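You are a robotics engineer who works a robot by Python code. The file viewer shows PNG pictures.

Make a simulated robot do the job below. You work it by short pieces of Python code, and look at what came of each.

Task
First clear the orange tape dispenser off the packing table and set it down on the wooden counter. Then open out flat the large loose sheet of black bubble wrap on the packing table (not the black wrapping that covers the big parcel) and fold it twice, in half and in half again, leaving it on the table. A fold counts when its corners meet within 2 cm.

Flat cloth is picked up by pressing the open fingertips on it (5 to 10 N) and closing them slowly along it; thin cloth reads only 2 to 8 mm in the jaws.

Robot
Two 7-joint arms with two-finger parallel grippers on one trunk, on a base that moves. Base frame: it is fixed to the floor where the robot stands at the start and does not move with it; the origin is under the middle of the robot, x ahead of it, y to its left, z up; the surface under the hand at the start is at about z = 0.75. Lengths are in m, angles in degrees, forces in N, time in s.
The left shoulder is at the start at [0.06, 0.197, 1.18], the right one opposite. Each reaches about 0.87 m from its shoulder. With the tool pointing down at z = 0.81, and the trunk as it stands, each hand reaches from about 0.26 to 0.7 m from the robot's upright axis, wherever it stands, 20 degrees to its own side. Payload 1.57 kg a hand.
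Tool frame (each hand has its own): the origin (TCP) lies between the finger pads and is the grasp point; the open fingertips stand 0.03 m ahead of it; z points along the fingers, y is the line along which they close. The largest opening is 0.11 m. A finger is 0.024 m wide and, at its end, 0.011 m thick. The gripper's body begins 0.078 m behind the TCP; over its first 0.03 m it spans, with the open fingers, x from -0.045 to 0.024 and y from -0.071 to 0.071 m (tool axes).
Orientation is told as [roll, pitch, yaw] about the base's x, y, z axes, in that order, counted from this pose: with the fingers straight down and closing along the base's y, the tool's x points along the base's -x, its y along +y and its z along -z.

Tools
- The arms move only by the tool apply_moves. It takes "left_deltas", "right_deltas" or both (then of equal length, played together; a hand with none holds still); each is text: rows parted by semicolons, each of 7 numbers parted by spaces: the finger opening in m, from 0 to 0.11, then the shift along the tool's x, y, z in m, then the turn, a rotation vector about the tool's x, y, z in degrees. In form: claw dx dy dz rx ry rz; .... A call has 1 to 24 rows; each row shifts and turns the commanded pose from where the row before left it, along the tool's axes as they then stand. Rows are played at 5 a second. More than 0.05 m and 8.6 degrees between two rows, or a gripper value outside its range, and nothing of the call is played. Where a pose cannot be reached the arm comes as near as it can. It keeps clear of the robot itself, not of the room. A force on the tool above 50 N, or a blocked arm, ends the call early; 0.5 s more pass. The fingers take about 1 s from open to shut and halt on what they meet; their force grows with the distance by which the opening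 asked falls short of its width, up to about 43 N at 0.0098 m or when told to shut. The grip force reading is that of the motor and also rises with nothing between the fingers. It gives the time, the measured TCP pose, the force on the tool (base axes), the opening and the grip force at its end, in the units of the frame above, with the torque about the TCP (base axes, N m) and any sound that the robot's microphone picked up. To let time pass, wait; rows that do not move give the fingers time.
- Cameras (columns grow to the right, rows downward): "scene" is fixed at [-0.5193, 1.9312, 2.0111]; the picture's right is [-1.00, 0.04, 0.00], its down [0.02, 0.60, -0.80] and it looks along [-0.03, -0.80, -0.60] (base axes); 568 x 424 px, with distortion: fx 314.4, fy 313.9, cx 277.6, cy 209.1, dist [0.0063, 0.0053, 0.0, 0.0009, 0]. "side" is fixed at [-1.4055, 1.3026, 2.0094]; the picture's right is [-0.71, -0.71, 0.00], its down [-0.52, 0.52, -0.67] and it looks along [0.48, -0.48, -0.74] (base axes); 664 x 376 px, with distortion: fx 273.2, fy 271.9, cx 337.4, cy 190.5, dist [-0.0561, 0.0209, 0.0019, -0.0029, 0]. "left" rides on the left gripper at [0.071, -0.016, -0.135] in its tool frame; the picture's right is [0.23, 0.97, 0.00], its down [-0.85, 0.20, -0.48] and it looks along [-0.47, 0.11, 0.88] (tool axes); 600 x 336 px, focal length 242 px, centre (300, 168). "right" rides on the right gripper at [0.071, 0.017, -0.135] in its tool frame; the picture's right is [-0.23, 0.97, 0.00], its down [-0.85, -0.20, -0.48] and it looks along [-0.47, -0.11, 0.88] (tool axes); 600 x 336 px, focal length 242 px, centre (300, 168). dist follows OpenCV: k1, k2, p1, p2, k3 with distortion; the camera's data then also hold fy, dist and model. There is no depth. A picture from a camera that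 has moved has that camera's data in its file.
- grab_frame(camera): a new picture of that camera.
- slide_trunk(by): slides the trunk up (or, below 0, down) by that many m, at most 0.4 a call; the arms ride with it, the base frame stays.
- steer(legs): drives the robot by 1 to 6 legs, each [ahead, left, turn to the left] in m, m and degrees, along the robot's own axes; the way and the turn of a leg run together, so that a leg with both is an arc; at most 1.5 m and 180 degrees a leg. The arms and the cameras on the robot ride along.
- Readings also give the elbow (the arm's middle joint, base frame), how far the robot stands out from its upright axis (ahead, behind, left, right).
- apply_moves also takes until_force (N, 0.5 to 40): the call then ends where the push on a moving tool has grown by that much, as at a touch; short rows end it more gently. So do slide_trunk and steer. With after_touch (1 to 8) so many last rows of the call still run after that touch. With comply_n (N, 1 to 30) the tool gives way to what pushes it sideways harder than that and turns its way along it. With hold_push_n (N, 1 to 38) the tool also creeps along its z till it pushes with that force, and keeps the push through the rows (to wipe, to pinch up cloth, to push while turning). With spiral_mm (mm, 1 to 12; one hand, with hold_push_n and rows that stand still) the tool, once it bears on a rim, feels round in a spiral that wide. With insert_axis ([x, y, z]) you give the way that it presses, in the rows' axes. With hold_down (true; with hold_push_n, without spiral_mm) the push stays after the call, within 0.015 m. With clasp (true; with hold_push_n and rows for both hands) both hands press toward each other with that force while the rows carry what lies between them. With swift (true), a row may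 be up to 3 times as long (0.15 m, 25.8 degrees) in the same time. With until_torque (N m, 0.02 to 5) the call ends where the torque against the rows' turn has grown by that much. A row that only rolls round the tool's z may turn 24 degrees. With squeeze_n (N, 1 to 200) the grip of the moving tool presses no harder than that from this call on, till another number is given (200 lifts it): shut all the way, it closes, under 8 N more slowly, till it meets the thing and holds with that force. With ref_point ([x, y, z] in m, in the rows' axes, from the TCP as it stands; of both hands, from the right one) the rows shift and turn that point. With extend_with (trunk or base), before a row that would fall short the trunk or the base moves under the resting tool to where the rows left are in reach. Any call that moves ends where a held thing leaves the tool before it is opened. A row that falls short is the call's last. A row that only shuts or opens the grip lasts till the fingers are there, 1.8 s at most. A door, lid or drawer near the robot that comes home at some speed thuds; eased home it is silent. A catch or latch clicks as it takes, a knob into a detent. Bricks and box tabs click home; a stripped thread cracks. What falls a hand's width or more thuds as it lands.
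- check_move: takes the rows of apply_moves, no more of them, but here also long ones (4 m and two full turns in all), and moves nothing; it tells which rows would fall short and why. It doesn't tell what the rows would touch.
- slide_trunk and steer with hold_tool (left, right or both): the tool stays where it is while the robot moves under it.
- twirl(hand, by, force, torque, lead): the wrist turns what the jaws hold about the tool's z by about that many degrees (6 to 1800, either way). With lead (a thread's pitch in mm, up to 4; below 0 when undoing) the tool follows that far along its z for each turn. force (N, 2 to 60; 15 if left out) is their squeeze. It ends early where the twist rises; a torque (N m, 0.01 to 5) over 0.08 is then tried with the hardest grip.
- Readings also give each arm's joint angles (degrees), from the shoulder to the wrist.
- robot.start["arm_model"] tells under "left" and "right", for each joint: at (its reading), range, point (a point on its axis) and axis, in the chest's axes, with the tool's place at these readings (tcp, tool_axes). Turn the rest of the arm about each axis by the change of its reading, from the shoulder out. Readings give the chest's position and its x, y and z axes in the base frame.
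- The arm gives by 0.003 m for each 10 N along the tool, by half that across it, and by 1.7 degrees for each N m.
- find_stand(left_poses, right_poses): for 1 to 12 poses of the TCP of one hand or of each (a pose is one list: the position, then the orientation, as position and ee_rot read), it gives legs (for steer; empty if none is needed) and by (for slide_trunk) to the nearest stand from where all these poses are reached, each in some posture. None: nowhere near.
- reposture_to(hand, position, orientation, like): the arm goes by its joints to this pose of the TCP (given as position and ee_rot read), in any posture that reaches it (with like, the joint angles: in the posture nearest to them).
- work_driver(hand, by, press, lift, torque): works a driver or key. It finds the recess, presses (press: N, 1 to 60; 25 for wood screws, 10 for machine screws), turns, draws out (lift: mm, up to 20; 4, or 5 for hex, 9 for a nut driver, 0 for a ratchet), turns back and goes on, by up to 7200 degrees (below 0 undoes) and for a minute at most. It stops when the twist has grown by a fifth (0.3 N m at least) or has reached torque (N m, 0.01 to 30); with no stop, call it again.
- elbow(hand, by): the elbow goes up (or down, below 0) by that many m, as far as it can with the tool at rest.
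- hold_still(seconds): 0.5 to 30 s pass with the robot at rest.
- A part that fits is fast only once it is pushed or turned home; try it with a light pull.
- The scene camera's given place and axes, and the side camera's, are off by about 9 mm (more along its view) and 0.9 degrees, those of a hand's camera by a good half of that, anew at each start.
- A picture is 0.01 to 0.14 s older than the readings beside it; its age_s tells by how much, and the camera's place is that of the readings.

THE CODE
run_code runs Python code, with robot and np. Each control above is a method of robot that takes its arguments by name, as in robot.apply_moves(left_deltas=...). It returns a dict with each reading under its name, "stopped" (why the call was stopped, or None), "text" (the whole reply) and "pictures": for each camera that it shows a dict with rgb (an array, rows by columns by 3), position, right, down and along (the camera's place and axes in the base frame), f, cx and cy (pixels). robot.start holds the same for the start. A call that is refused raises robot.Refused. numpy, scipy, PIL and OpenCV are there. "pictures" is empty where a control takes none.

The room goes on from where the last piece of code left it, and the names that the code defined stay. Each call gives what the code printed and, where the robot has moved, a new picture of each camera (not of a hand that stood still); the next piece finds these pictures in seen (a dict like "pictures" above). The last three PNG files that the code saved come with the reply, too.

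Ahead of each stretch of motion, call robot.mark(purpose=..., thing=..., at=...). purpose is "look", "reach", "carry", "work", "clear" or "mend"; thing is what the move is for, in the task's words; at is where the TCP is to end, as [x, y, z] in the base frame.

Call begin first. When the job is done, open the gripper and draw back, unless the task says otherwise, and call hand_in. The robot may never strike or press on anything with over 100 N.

Request:
begin()

```text
The code runs in /workdir/runs/start0.
time: 0.0
left_position: [0.4071, 0.269, 1.0729]
left_ee_rot: [0.0, 0.1, 0.1]
left_contact_force: [-0.5, -0.3, -0.8]
left_moment: [0.03, -0.01, -0.02]
left_opening: 0.1102
left_finger_force: 0.0
left_joint angles: [10.3, 9.5, -1.4, 118.4, 0.3, 52.1, -11.9]
left_elbow: [0.1449, 0.2138, 1.4826]
right_position: [0.51, -0.097, 1.0606]
right_ee_rot: [-0.1, 0.1, 0.0]
right_contact_force: [0.1, -1.2, 0.2]
right_moment: [0.01, 0.01, -0.02]
right_opening: 0.1101
right_finger_force: 0.1
right_joint angles: [-13.1, 27.9, -0.9, 93.9, 0.5, 58.1, 12.1]
right_elbow: [0.2303, -0.1573, 1.4392]
trunk travel left (down, up): [-0.675, 0.315]
robot x, y, heading: [0.0006, 0.0009, 0.1]
stands out: [0.557, 0.325, 0.34, 0.303]
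chest position: [0.0024, 0.0015, 1.1797]
chest axes: [[1.0, 0.0, -0.0021], [0.0, 1.0, -0.0006], [0.0021, 0.0006, 1.0]]
at 0 s; pictures: scene, right, left, side
```

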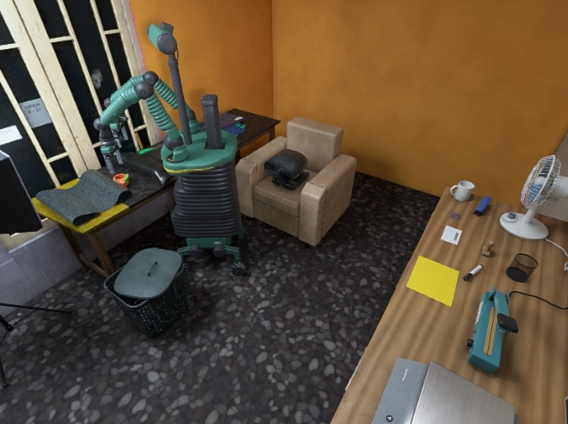

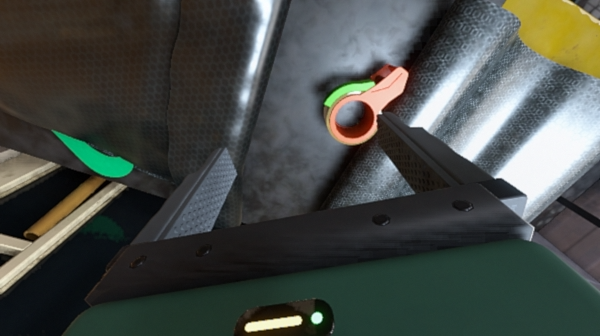

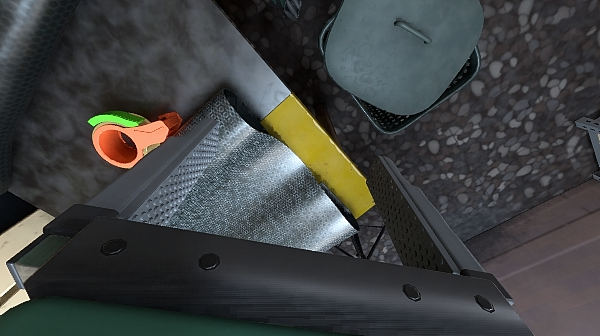

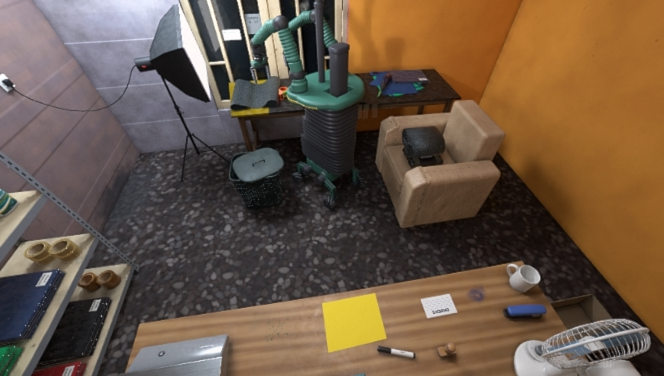

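```python
import numpy as np, cv2, json
from PIL import Image
S=robot.start
print(S.keys())
for k,v in S['pictures'].items():
    print(k,{a:(b if a!='rgb' else b.shape) for a,b in v.items()})
print(S['arm_model'])
def up(p,name,box=None,s=3):
    im=p['rgb'] if isinstance(p,dict) else p
    if box is None: box=(0,0,im.shape[1],im.shape[0])
    x0,y0,x1,y1=box
    c=cv2.resize(np.ascontiguousarray(im[y0:y1,x0:x1]),None,fx=s,fy=s,interpolation=cv2.INTER_CUBIC)
    Image.fromarray(c).save(name)
P0=S['pictures']
up(P0['scene'],'a.png',(0,60,300,340),4)
up(P0['side'],'b.png',(180,0,520,240),4)
up(P0['scene'],'c.png',None,2.5)
```

```text
dict_keys(['stopped', 'text', 'time', 'left_position', 'left_ee_rot', 'left_contact_force', 'left_moment', 'left_opening', 'left_finger_force', 'left_joint angles', 'left_elbow', 'right_position', 'right_ee_rot', 'right_contact_force', 'right_moment', 'right_opening', 'right_finger_force', 'right_joint angles', 'right_elbow', 'trunk travel left (down, up)', 'robot x, y, heading', 'stands out', 'chest position', 'chest axes', 'pictures', 'arm_model'])
scene {'position': array([-0.5193,  1.9312,  2.0111]), 'right': array([-0.9994,  0.0359,  0.    ]), 'down': array([ 0.0217,  0.6042, -0.7966]), 'along': array([-0.0286, -0.7961, -0.6045]), 'f': 314.4, 'cx': 277.6, 'cy': 209.1, 'fy': 313.9, 'dist': array([0.0063, 0.0053, 0.    , 0.0009, 0.    ]), 'model': 'radial', 'age_s': 0.13, 'rgb': (424, 568, 3)}
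right {'position': array([ 0.4389, -0.081 ,  1.1967]), 'right': array([ 0.2278,  0.9738, -0.0018]), 'down': array([ 0.8553, -0.1992,  0.4783]), 'along': array([ 0.4654, -0.1105, -0.8782]), 'f': 241.8, 'cx': 300.0, 'cy': 168.0, 'age_s': 0.119, 'rgb': (336, 600, 3)}
left {'position': array([0.3356, 0.2522, 1.2087]), 'right': array([-0.2266,  0.9741, -0.0022]), 'down': array([0.8561, 0.2001, 0.4765]), 'along': array([ 0.4646,  0.1061, -0.8791]), 'f': 241.8, 'cx': 300.0, 'cy': 168.0, 'age_s': 0.105, 'rgb': (336, 600, 3)}
side {'position': array([-1.4055,  1.3026,  2.0094]), 'right': array([-0.7073, -0.7069,  0.    ]), 'down': array([-0.5223,  0.5227, -0.6738]), 'along': array([ 0.4763, -0.4766, -0.739 ]), 'f': 273.2, 'cx': 337.4, 'cy': 190.5, 'fy': 271.9, 'dist': array([-0.0561,  0.0209,  0.0019, -0.0029,  0.    ]), 'model': 'radial', 'age_s': 0.106, 'rgb': (376, 664, 3)}
{'left': {'at': [10.32, 9.48, -1.43, 118.4, 0.31, 52.06, -11.91], 'range': [[-129.0, 129.0], [-18.0, 155.0], [-147.0, 147.0], [2.0, 147.0], [-164.0, 164.0], [-115.0, 115.0], [-172.0, 172.0]], 'point': [[0.0577, 0.1965, -0.0988], [0.0575, 0.1965, 0.0012], [0.0725, 0.1992, 0.0932], [0.1415, 0.2126, 0.3019], [0.2394, 0.2331, 0.2694], [0.4022, 0.2674, 0.1405], [0.4024, 0.2674, 0.0705]], 'axis': [[-0.0021, -0.0006, 1.0], [-0.1791, 0.9838, 0.0002], [-0.16, -0.0289, -0.9867], [-0.2032, 0.9791, 0.0043], [-0.7736, -0.1632, 0.6123], [-0.2064, 0.9785, 0.0], [-0.0031, -0.0007, 1.0]], 'slides': [False, False, False, False, False, False, False], 'tcp': [0.4029, 0.2676, -0.1025], 'tool_axes': [[-1.0, 0.0, -0.0031], [0.0, 1.0, 0.0007], [0.0031, 0.0007, -1.0]]}, 'right': {'at': [-13.15, 27.9, -0.86, 93.95, 0.49, 58.09, 12.12], 'range': [[-129.0, 129.0], [-18.0, 155.0], [-147.0, 147.0], [2.0, 147.0], [-164.0, 164.0], [-115.0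, 115.0], [-172.0, 172.0]], 'point': [[0.0578, -0.1978, -0.099], [0.0575, -0.1979, 0.001], [0.0998, -0.188, 0.0834], [0.2292, -0.1584, 0.2593], [0.3297, -0.1365, 0.2374], [0.5047, -0.0988, 0.1268], [0.5049, -0.0987, 0.0568]], 'axis': [[0.0021, 0.0006, -1.0], [-0.2275, 0.9738, 0.0001], [0.4538, 0.1059, 0.8848], [-0.2145, 0.9767, -0.0069], [0.8316, 0.1789, -0.5258], [-0.2101, 0.9777, 0.0004], [0.0031, 0.0011, -1.0]], 'slides': [False, False, False, False, False, False, False], 'tcp': [0.5054, -0.0986, -0.1162], 'tool_axes': [[-1.0, -0.0001, -0.0031], [-0.0001, 1.0, 0.0011], [0.0031, 0.0011, -1.0]]}}
at 0 s; pictures: a.png, b.png, c.png
```

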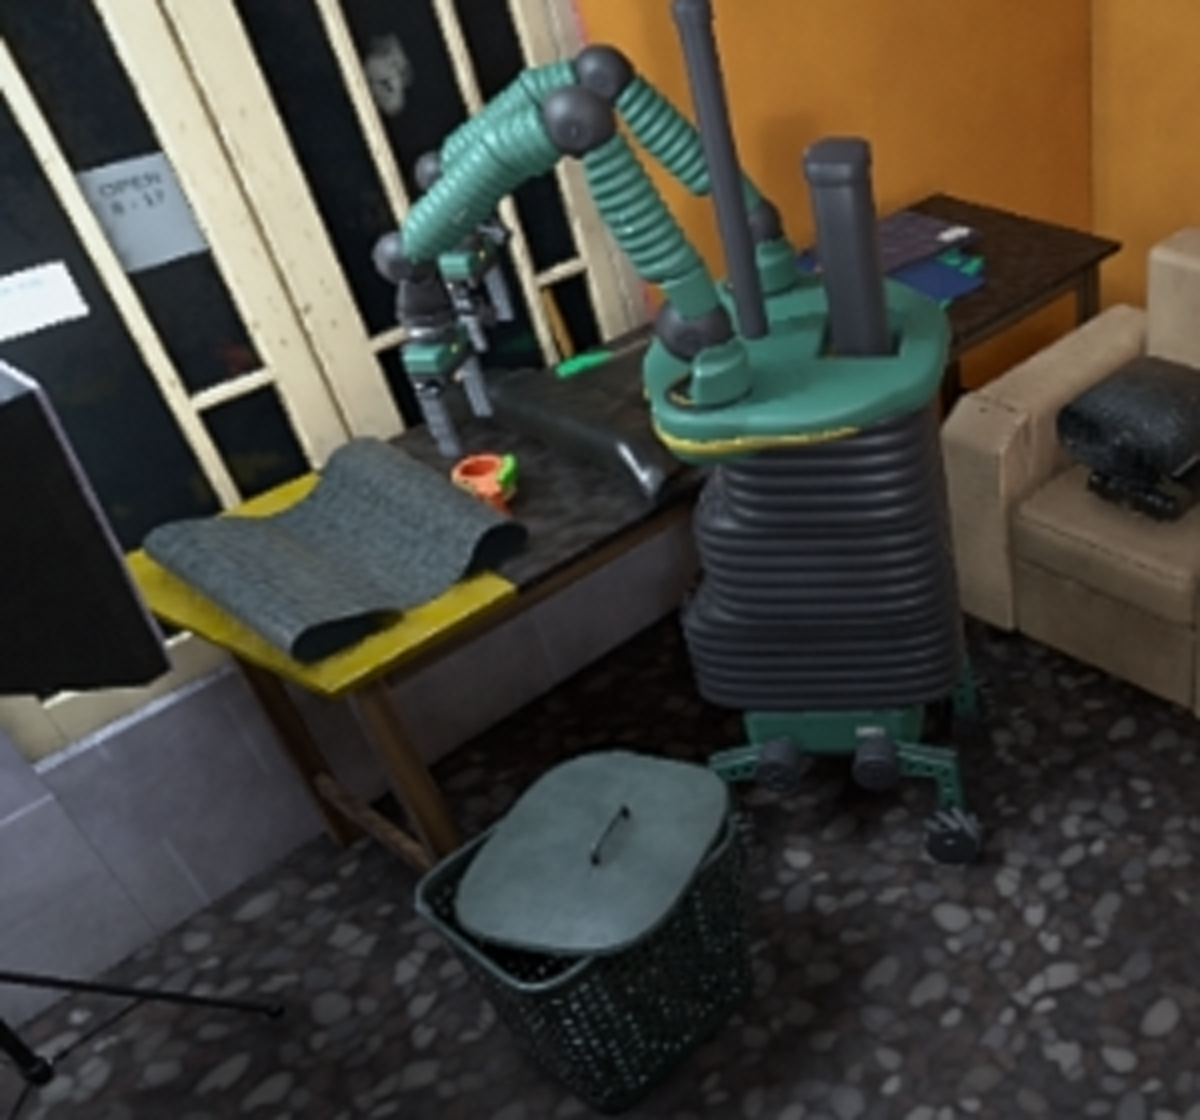

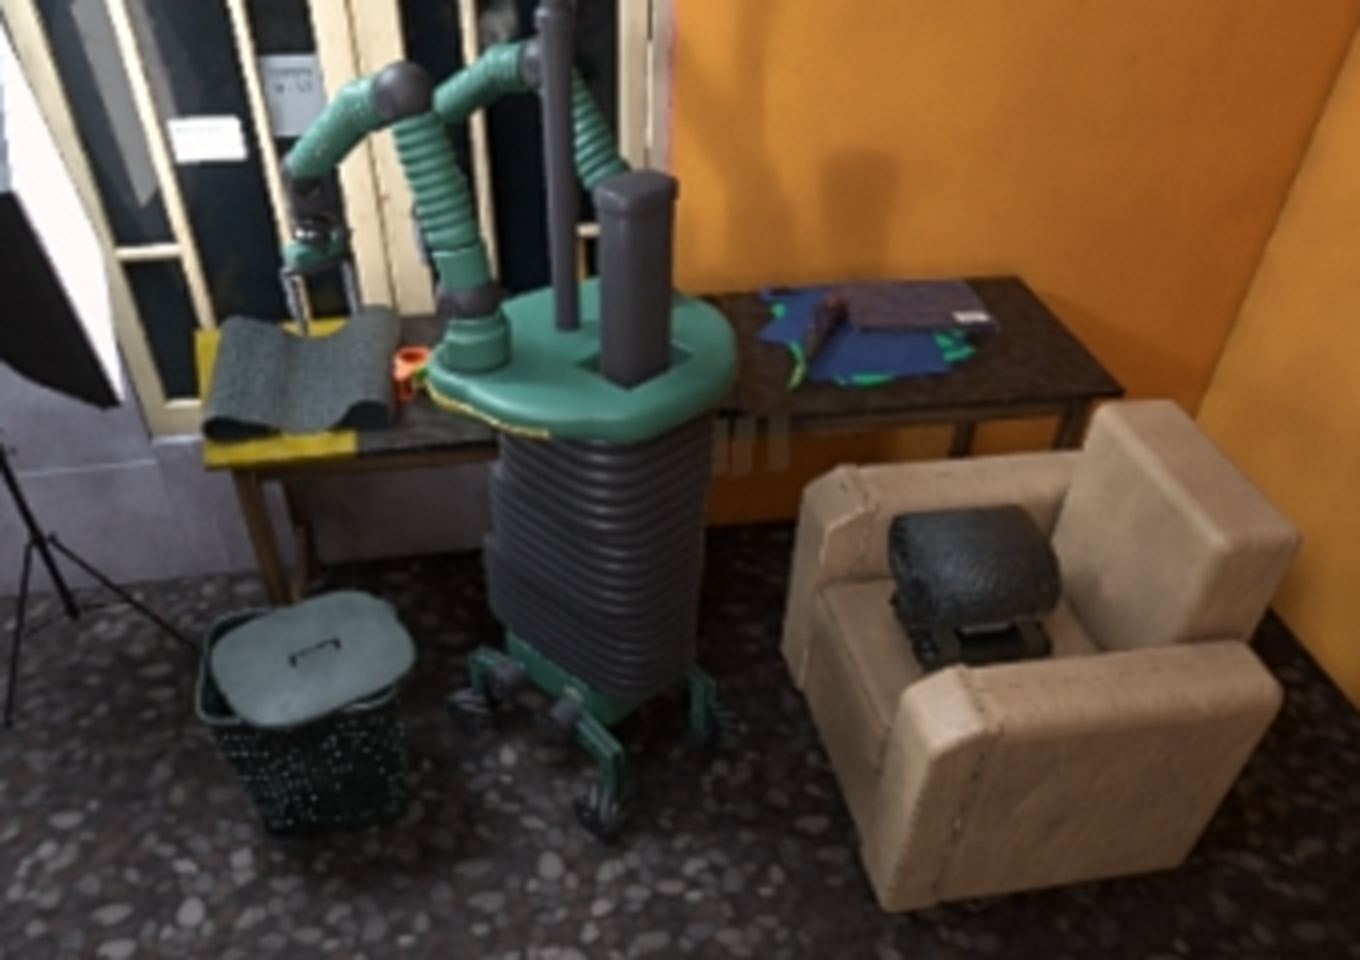

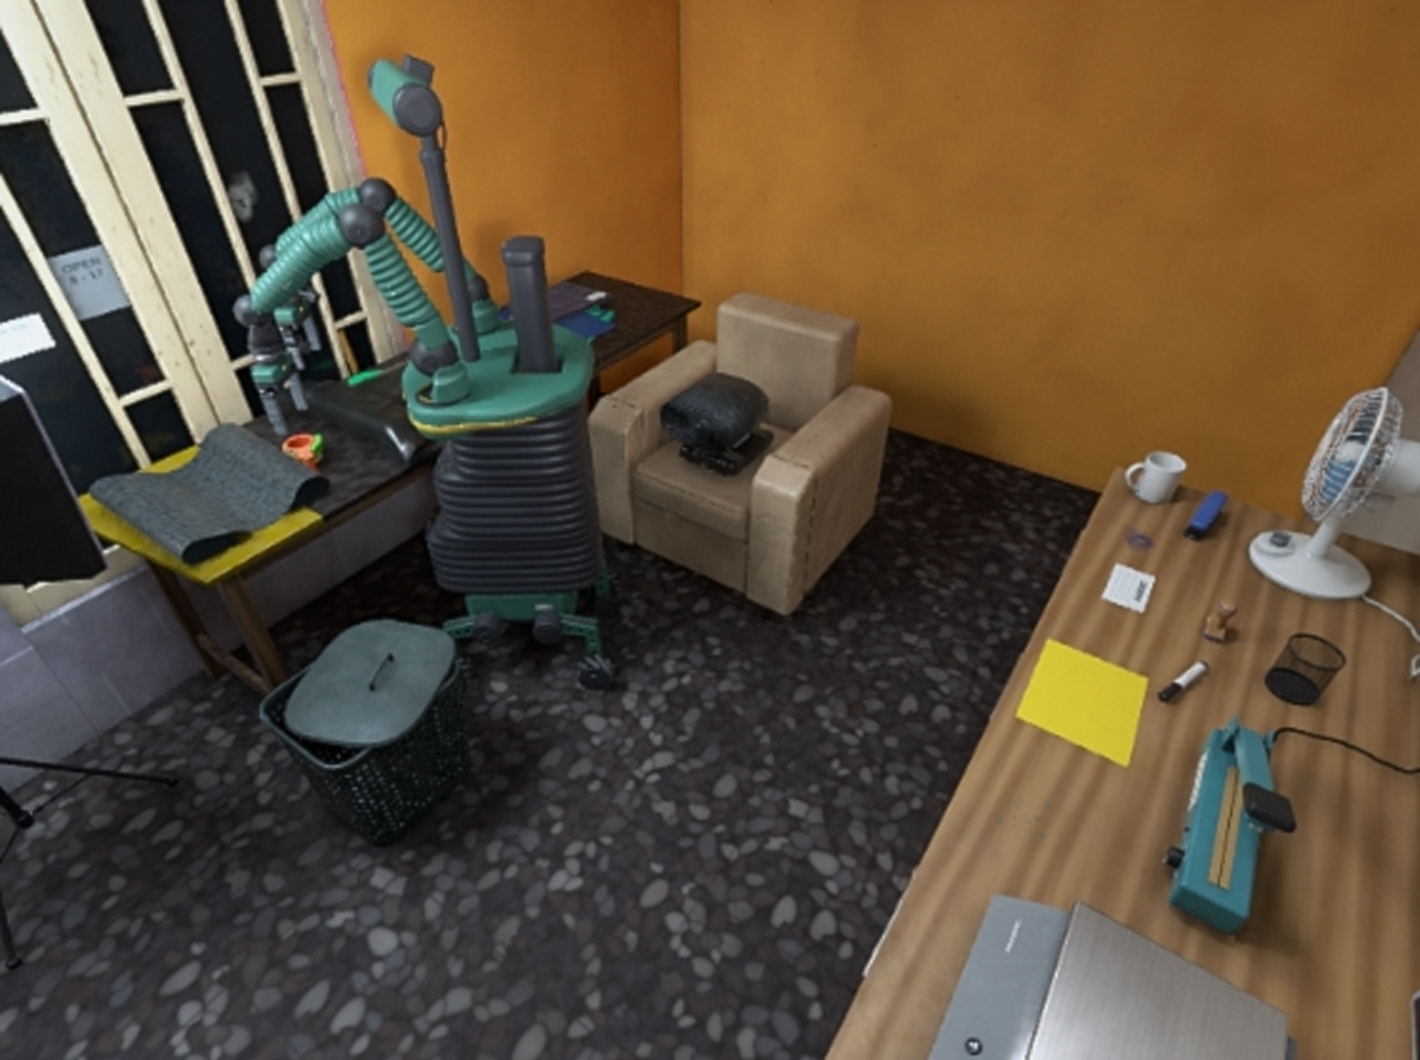

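```python
from scipy.spatial.transform import Rotation as Rot
def Kof(p):
    return np.array([[p['f'],0,p['cx']],[0,p.get('fy',p['f']),p['cy']],[0,0,1.]])
def Dof(p): return np.array(p.get('dist',np.zeros(5)),float)
def Rof(p): return np.array([p['right'],p['down'],p['along']],float)
def ray(p,uv):
    n=cv2.undistortPoints(np.array([[uv]],float),Kof(p),Dof(p))[0,0]
    d=Rof(p).T@np.array([n[0],n[1],1.]); return np.array(p['position'],float),d/np.linalg.norm(d)
def onz(p,uv,z):
    o,d=ray(p,uv); return o+d*(z-o[2])/d[2]
def proj(p,X):
    X=np.atleast_2d(np.array(X,float)); c=(X-p['position'])@Rof(p).T
    zz=np.maximum(c[:,2],1e-3); x=c[:,0]/zz; y=c[:,1]/zz
    k1,k2,p1,p2,k3=Dof(p); r2=x*x+y*y; rad=1+k1*r2+k2*r2*r2+k3*r2**3
    xd=x*rad+2*p1*x*y+p2*(r2+2*x*x); yd=y*rad+p1*(r2+2*y*y)+2*p2*x*y
    K=Kof(p); uv=np.stack([K[0,0]*xd+K[0,2],K[1,1]*yd+K[1,2]],1)
    uv[(c[:,2]<0.01)|(r2>4)]=-1e4
    return uv
def tri(*obs):
    A=np.zeros((3,3));b=np.zeros(3)
    rs=[ray(p,uv) for p,uv in obs]
    for o,d in rs:
        M=np.eye(3)-np.outer(d,d);A+=M;b+=M@o
    X=np.linalg.solve(A,b)
    return X,[float(np.linalg.norm(np.cross(X-o,d))) for o,d in rs]
def ortho(p,z,xr,yr,res=0.001,grid=0.1,gam=1.0):
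    # picture up = +x, picture left = +y
    xs=np.arange(xr[1],xr[0],-res); ys=np.arange(yr[1],yr[0],-res)
    XX,YY=np.meshgrid(xs,ys,indexing='ij')
    uv=proj(p,np.stack([XX.ravel(),YY.ravel(),np.full(XX.size,z)],1)).astype(np.float32)
    im=cv2.remap(np.ascontiguousarray(p['rgb']),uv[:,0].reshape(XX.shape),uv[:,1].reshape(XX.shape),cv2.INTER_CUBIC)
    if gam!=1: im=(255*(im/255.)**gam).astype(np.uint8)
    if grid:
        ov=im.copy()
        for x in np.arange(np.ceil(xr[0]/grid)*grid,xr[1],grid):
            r=int(round((xr[1]-x)/res)); cv2.line(ov,(0,r),(im.shape[1],r),(0,255,255),1)
        for y in np.arange(np.ceil(yr[0]/grid)*grid,yr[1],grid):
            c=int(round((yr[1]-y)/res)); cv2.line(ov,(c,0),(c,im.shape[0]),(0,255,255),1)
        im=cv2.addWeighted(ov,0.35,im,0.65,0)
        for x in np.arange(np.ceil(xr[0]/grid)*grid,xr[1],grid):
            r=int(round((xr[1]-x)/res)); cv2.putText(im,'%.2f'%x,(2,r-2),0,0.45,(255,255,0),1)
        for y in np.arange(np.ceil(yr[0]/grid)*grid,yr[1],grid):
            c=int(round((yr[1]-y)/res)); cv2.putText(im,'%.2f'%y,(c+2,12),0,0.45,(255,255,0),1)
    return im
def sv(im,name): Image.fromarray(im).save(name)
sc,sd,L,R=P0['scene'],P0['side'],P0['left'],P0['right']
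sv(ortho(sc,0.75,(-0.1,1.3),(-0.7,0.9),0.0015,gam=0.7),'a.png')
sv(ortho(L,0.75,(-0.1,1.3),(-0.7,0.9),0.0015,gam=0.7),'b.png')
sv(ortho(R,0.75,(-0.1,1.3),(-0.7,0.9),0.0015,gam=0.7),'c.png')
```

```text
at 0 s; pictures: a.png, b.png, c.png
```

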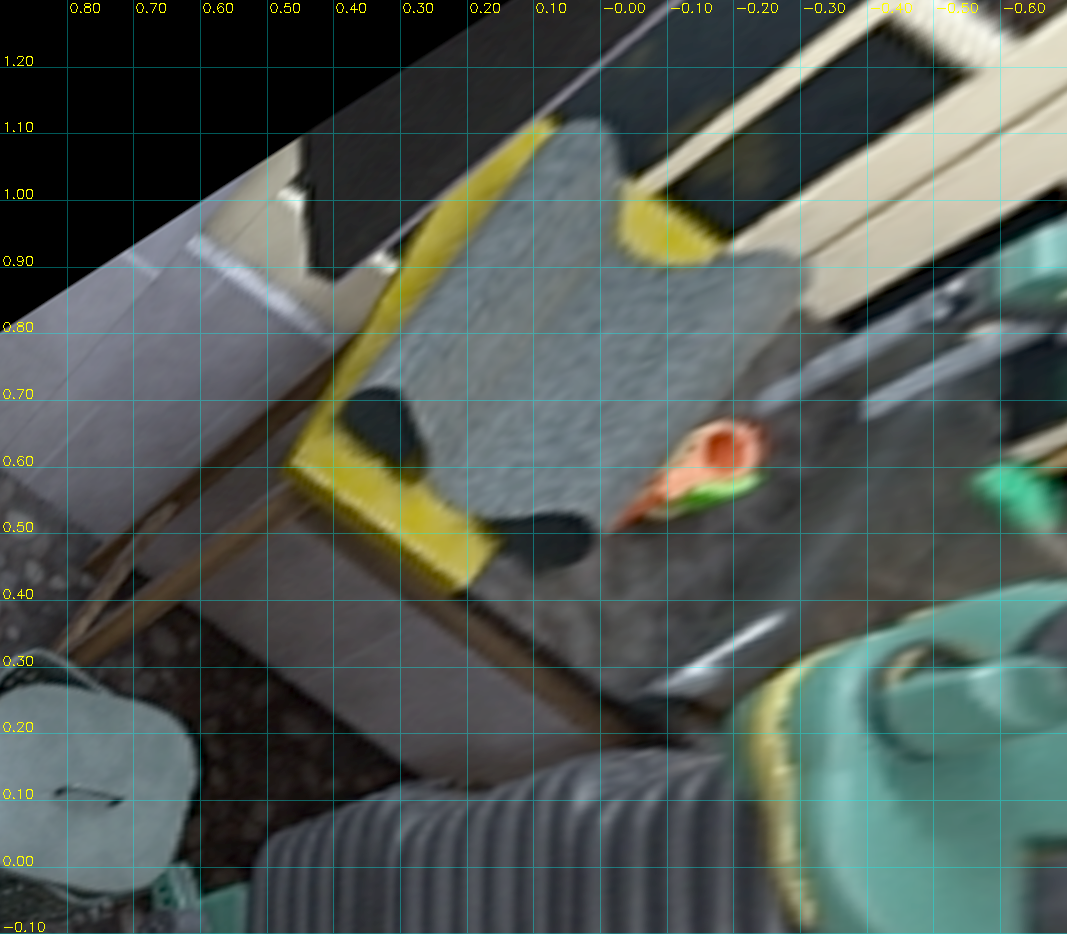

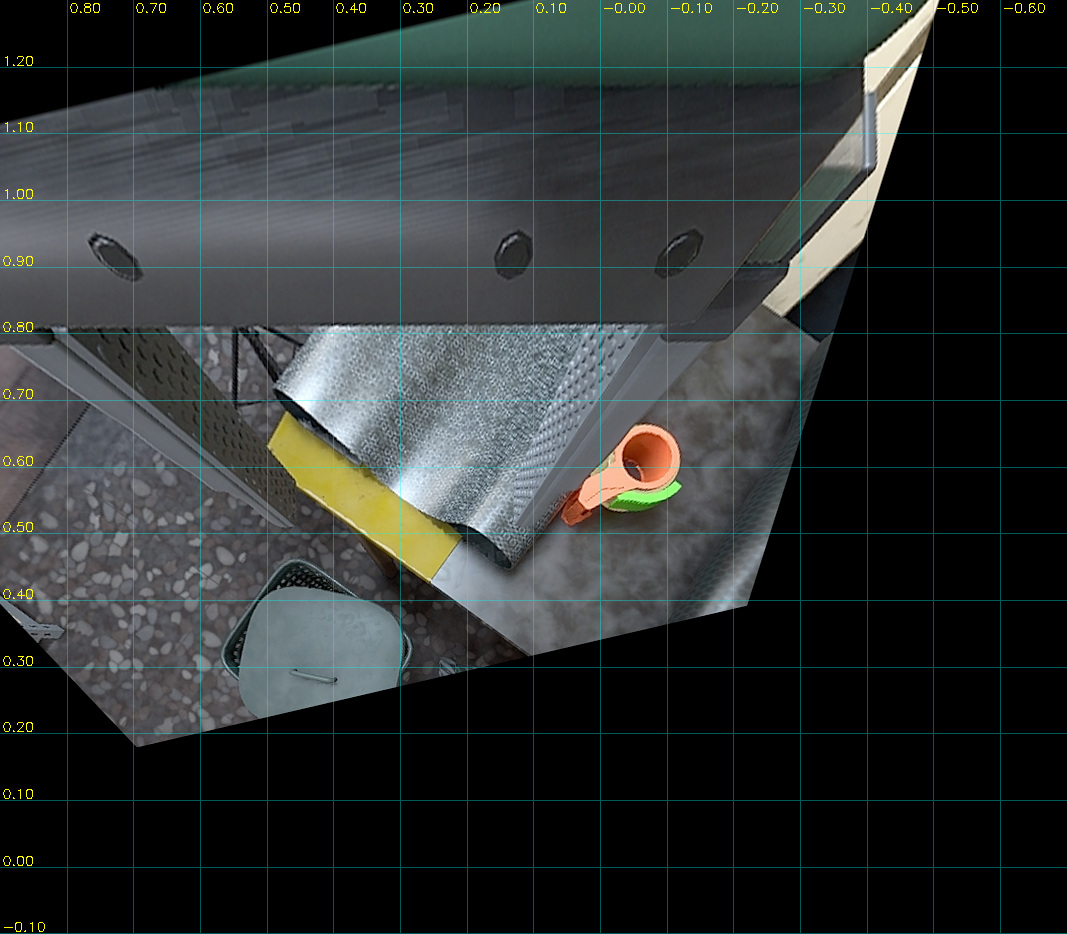

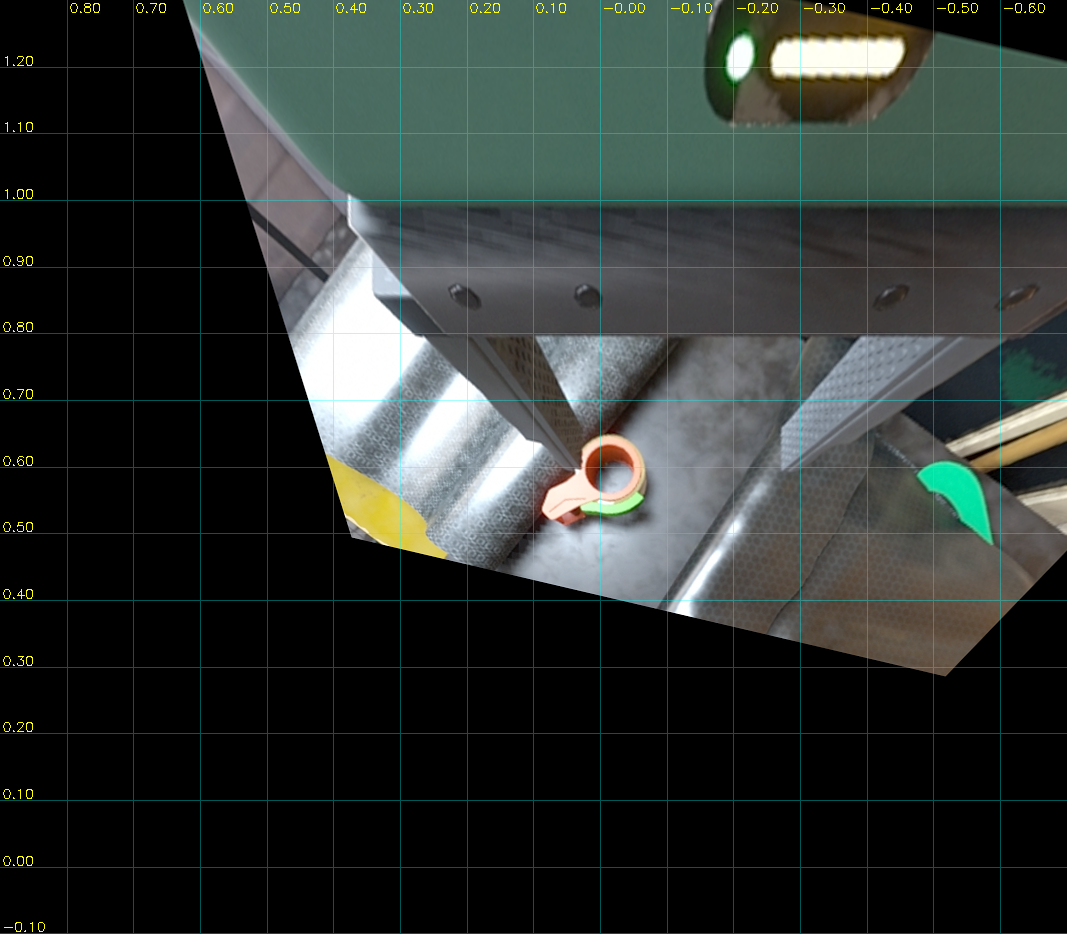

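```python
def gm(p,g): return (255*(p['rgb']/255.)**g).astype(np.uint8)
up(gm(sc,0.6),'a.png',(25,155,145,240),11)
up(gm(L,0.7),'b.png',(70,60,400,270),4)
up(gm(R,0.7),'c.png',(280,0,600,230),4)
```

```text
at 0 s; pictures: a.png, b.png, c.png
```

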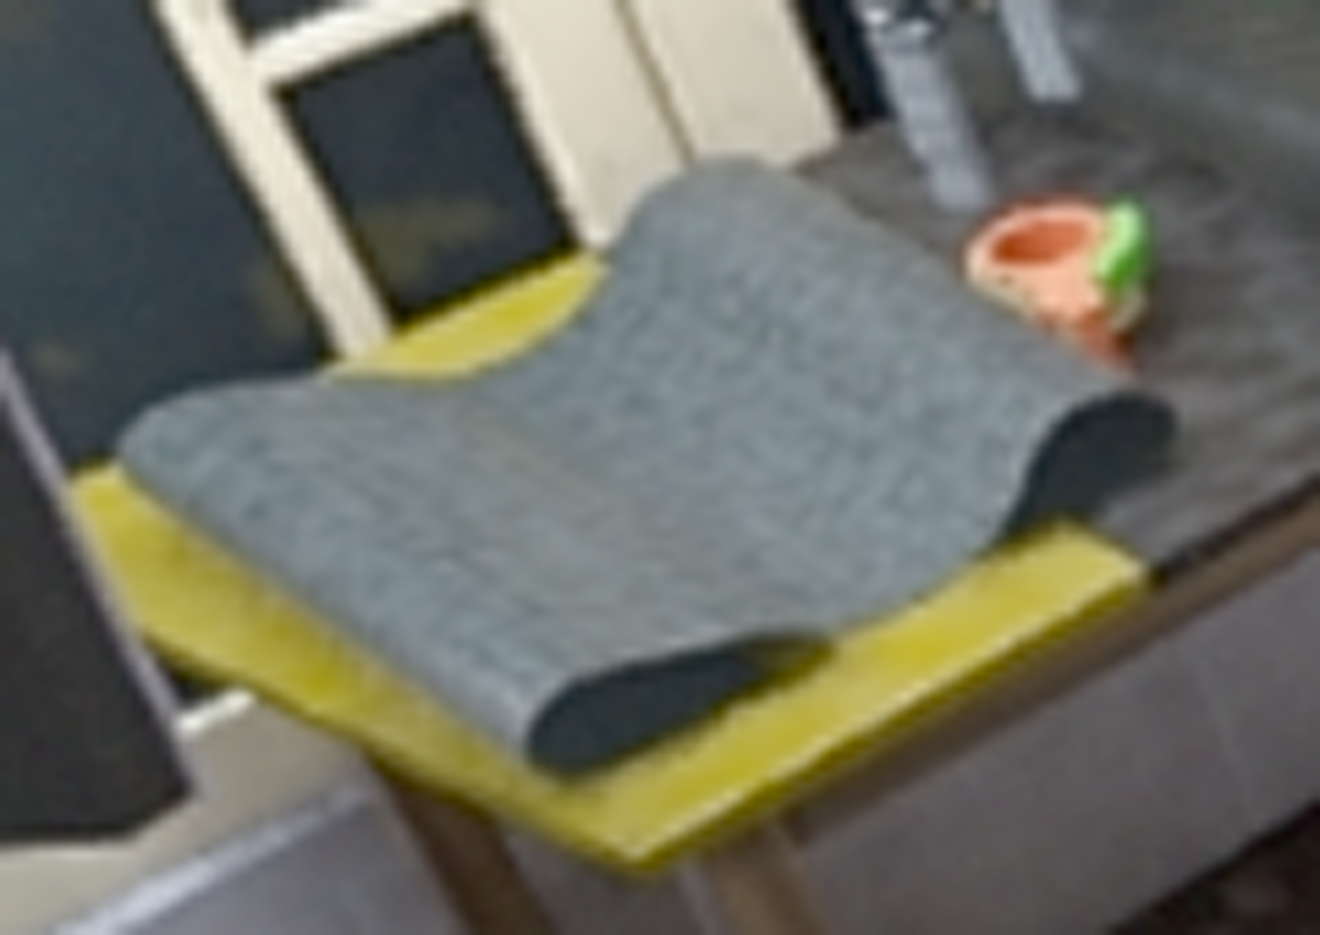

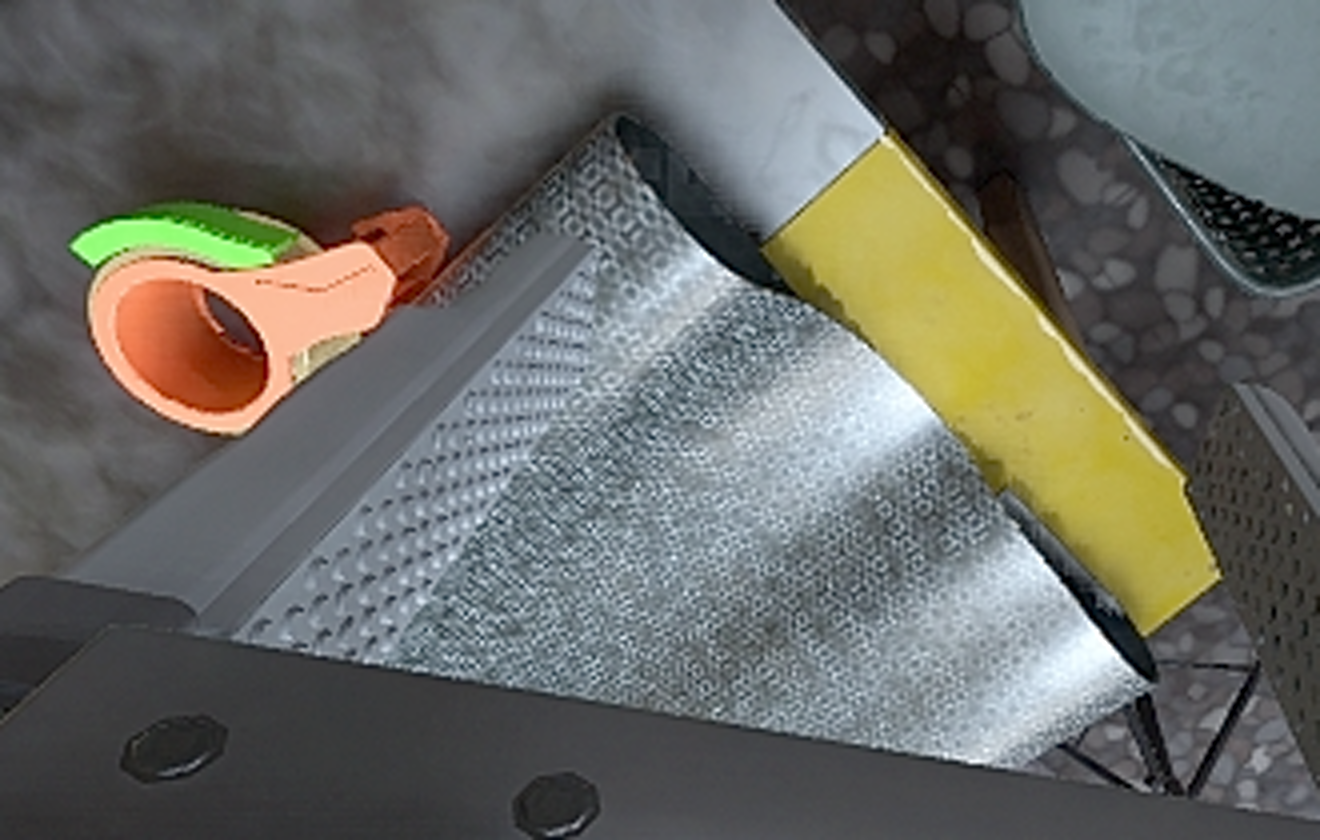

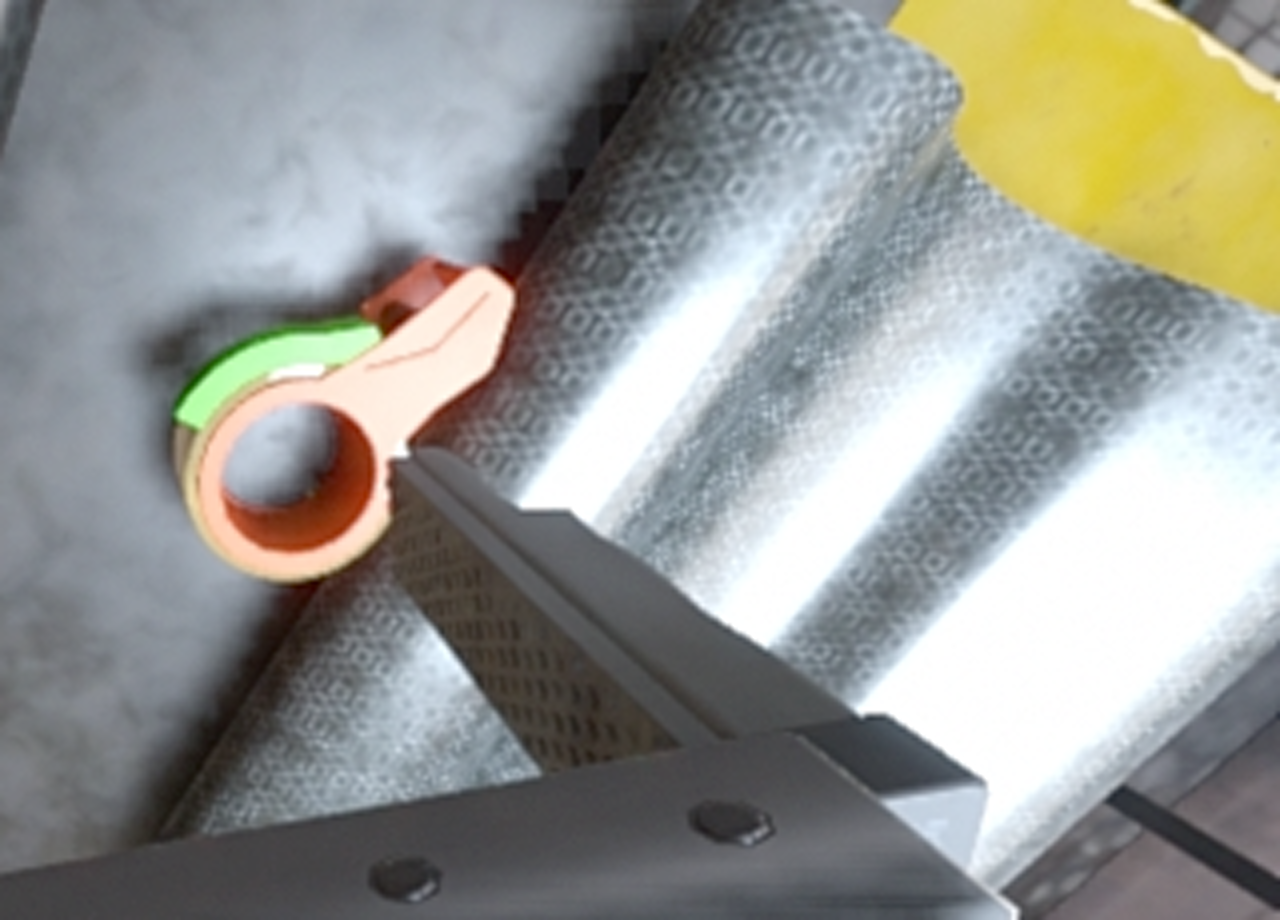

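```python
up(gm(sd,0.6),'a.png',(220,65,310,125),14)
up(gm(sd,0.9),'b.png',None,2.2)
up(gm(R,0.6),'c.png',(0,0,330,260),4)
```

```text
at 0 s; pictures: a.png, b.png, c.png
```

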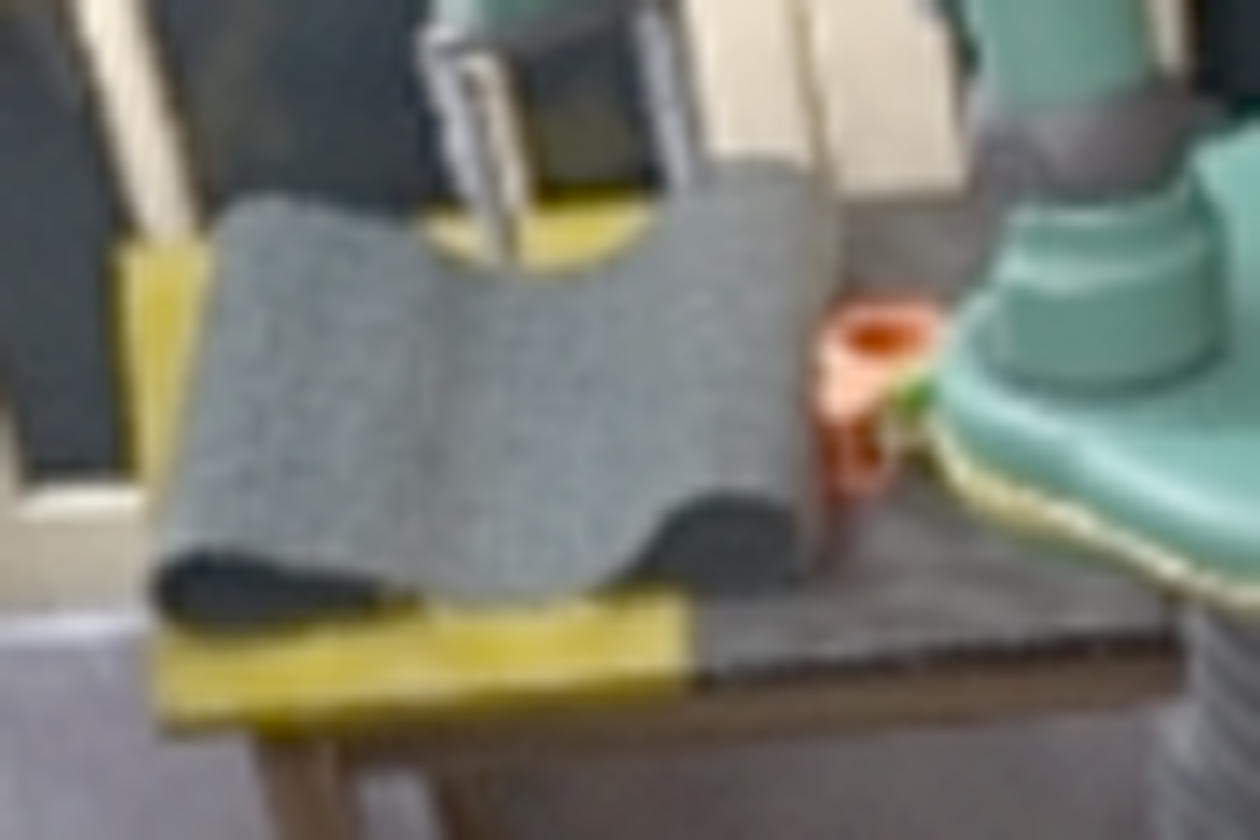

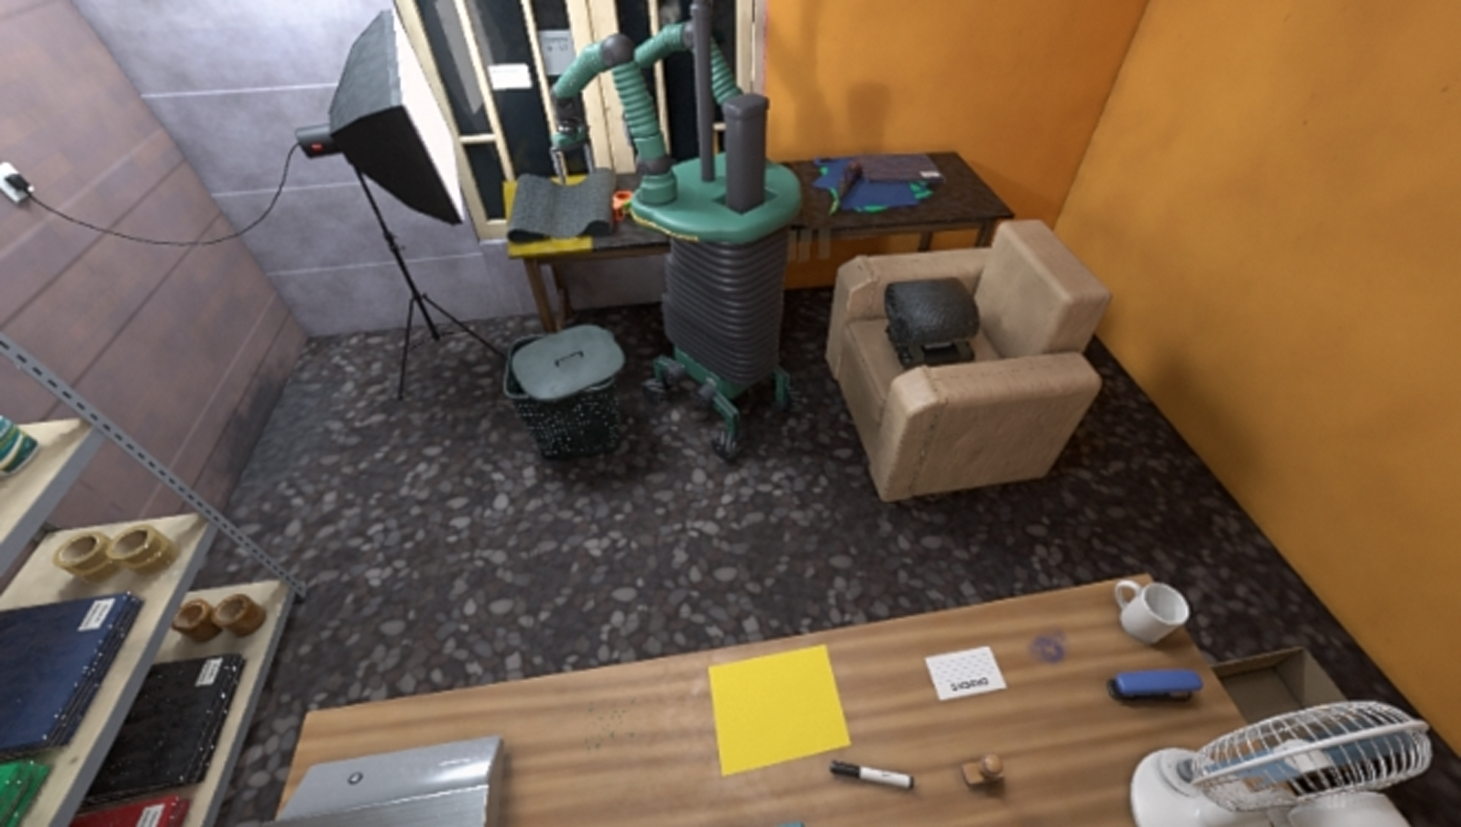

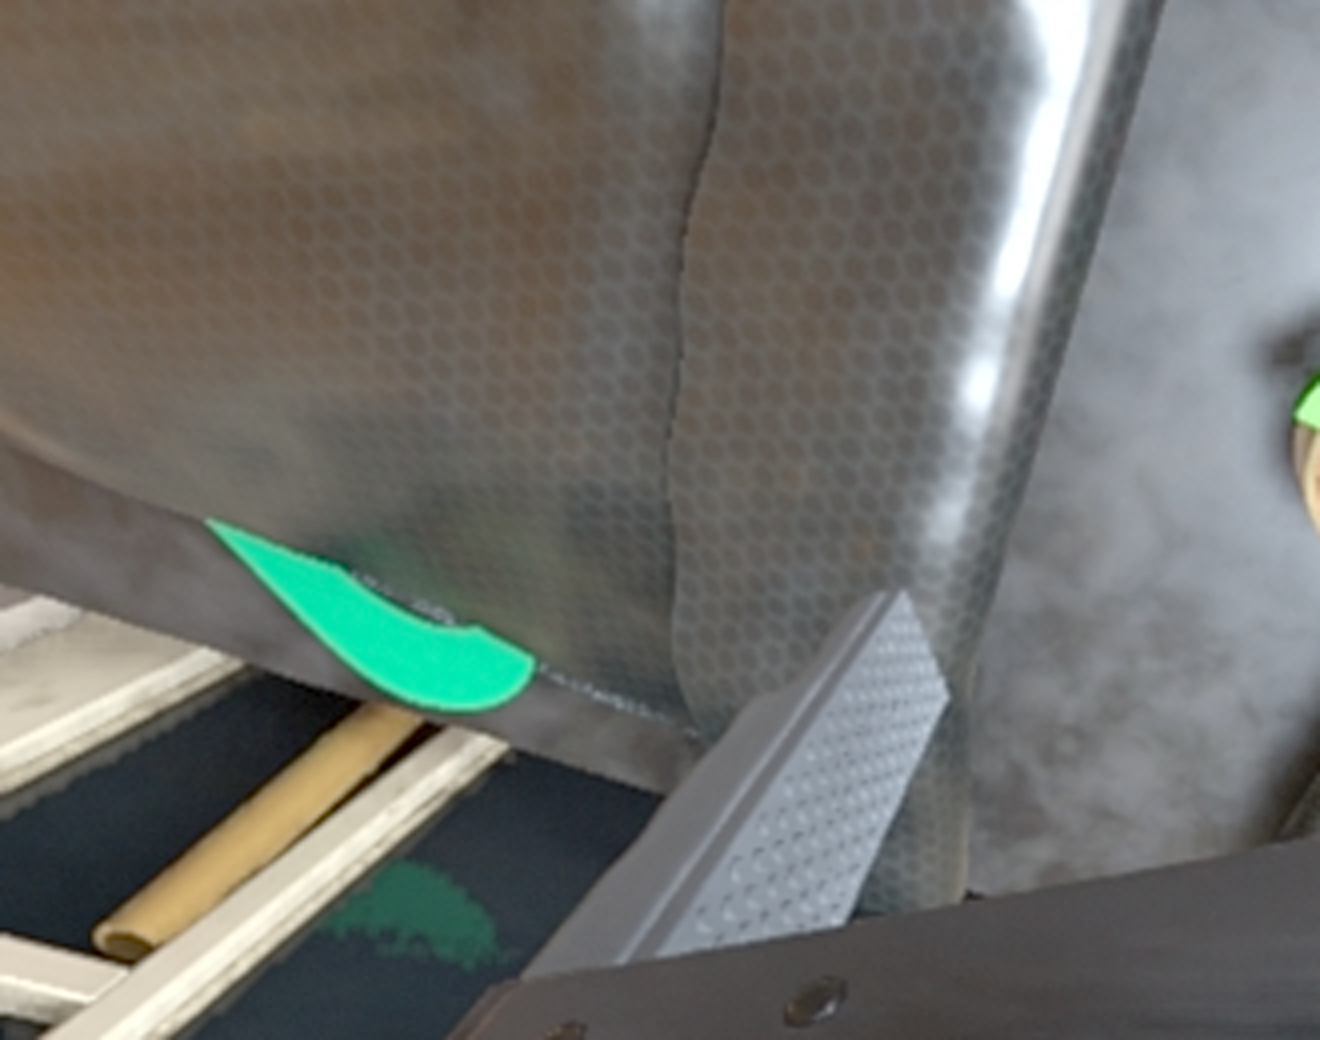

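```python
# yellow/grey boundary at the table's front edge
A_L=(70+887/4,60+133/4); A_sc=(25+1143/11,155+572/11); A_sd=(220+690/14,65+660/14)
print('A',tri((L,A_L),(sc,A_sc)),tri((L,A_L),(sd,A_sd)),onz(L,A_L,.75),onz(sc,A_sc,.75),onz(sd,A_sd,.75))
e1=onz(L,(70+778/4,60),.75); e2=onz(L,(70+1183/4,60+478/4),.75); print(e1,e2,np.degrees(np.arctan2(*(e2-e1)[[1,0]]))-90)
# dispenser top ring centre
D_L=(70+192/4,60+343/4); D_R=(280+297/4,476/4); D_sc=(25+1045/11,155+243/11); D_sd=(220+880/14,65+335/14)
print('ring',tri((L,D_L),(R,D_R)),tri((L,D_L),(R,D_R),(sc,D_sc),(sd,D_sd)))
print('nose',tri((L,(70+390/4,60+268/4)),(R,(280+512/4,290/4))))
print('green tip',tri((L,(70+70/4,60+247/4)),(R,(280+175/4,415/4))))
# counter points
print('yellow paper',tri((sc,(1048/2.5,640/2.5)),(sd,(826/2.2,646/2.2))),tri((sc,(1018/2.5,714/2.5)),(sd,(709/2.2,667/2.2))),tri((sc,(1129/2.5,765/2.5)),(sd,(723/2.2,774/2.2))),tri((sc,(1149/2.5,678/2.5)),(sd,(849/2.2,744/2.2))))
print('counter corner',tri((sc,(1117/2.5,468/2.5)),(sd,(1148/2.2,574/2.2))))
print('chair foot',tri((sc,(788/2.5,613/2.5)),(sd,(886/2.2,500/2.2))))
```

```text
A (array([0.40885981, 0.2515939 , 0.77840115]), [0.014497675947069499, 0.01449767594706948]) (array([0.42994298, 0.26428184, 0.76734492]), [0.008843325238404327, 0.00884332523840432]) [0.42841747 0.25711881 0.75      ] [0.41460791 0.2114056  0.75      ] [0.46204897 0.25633404 0.75      ]
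[0.38413018 0.19913306 0.75      ] [0.57307529 0.45584624 0.75      ] -36.353678101830624
ring (array([ 0.57288503, -0.0230813 ,  0.81580805]), [1.011090760475411e-05, 1.0110907604735306e-05]) (array([ 0.55762169, -0.01259229,  0.83705593]), [0.004877227681318343, 0.015767004783646506, 0.03008320243416943, 0.029762214332958805])
nose (array([0.51949075, 0.0626538 , 0.81466808]), [0.0014814876721468842, 0.0014814876721468654])
green tip (array([ 0.53749755, -0.06654987,  0.81715711]), [0.00026335726463561, 0.00026335726463555905])
yellow paper (array([-1.2191029 ,  0.9042167 ,  0.94129699]), [0.005724809351996678, 0.005724809351996621]) (array([-1.09791716,  1.07759413,  0.9438044 ]), [0.005040043399260132, 0.005040043399260205]) (array([-1.23788984,  1.17854828,  0.93954349]), [0.007984143847564955, 0.007984143847564535]) (array([-1.35279533,  1.00774934,  0.94989619]), [0.00852780317130957, 0.008527803171309859])
counter corner (array([-1.58175151,  0.3824967 ,  0.98100904]), [0.008323659929153278, 0.00832365992915301])
chair foot (array([-0.89604223,  0.054786  ,  0.2057316 ]), [0.0022778895623135065, 0.002277889562313477])
at 0 s; pictures: none, as the robot has not moved
```

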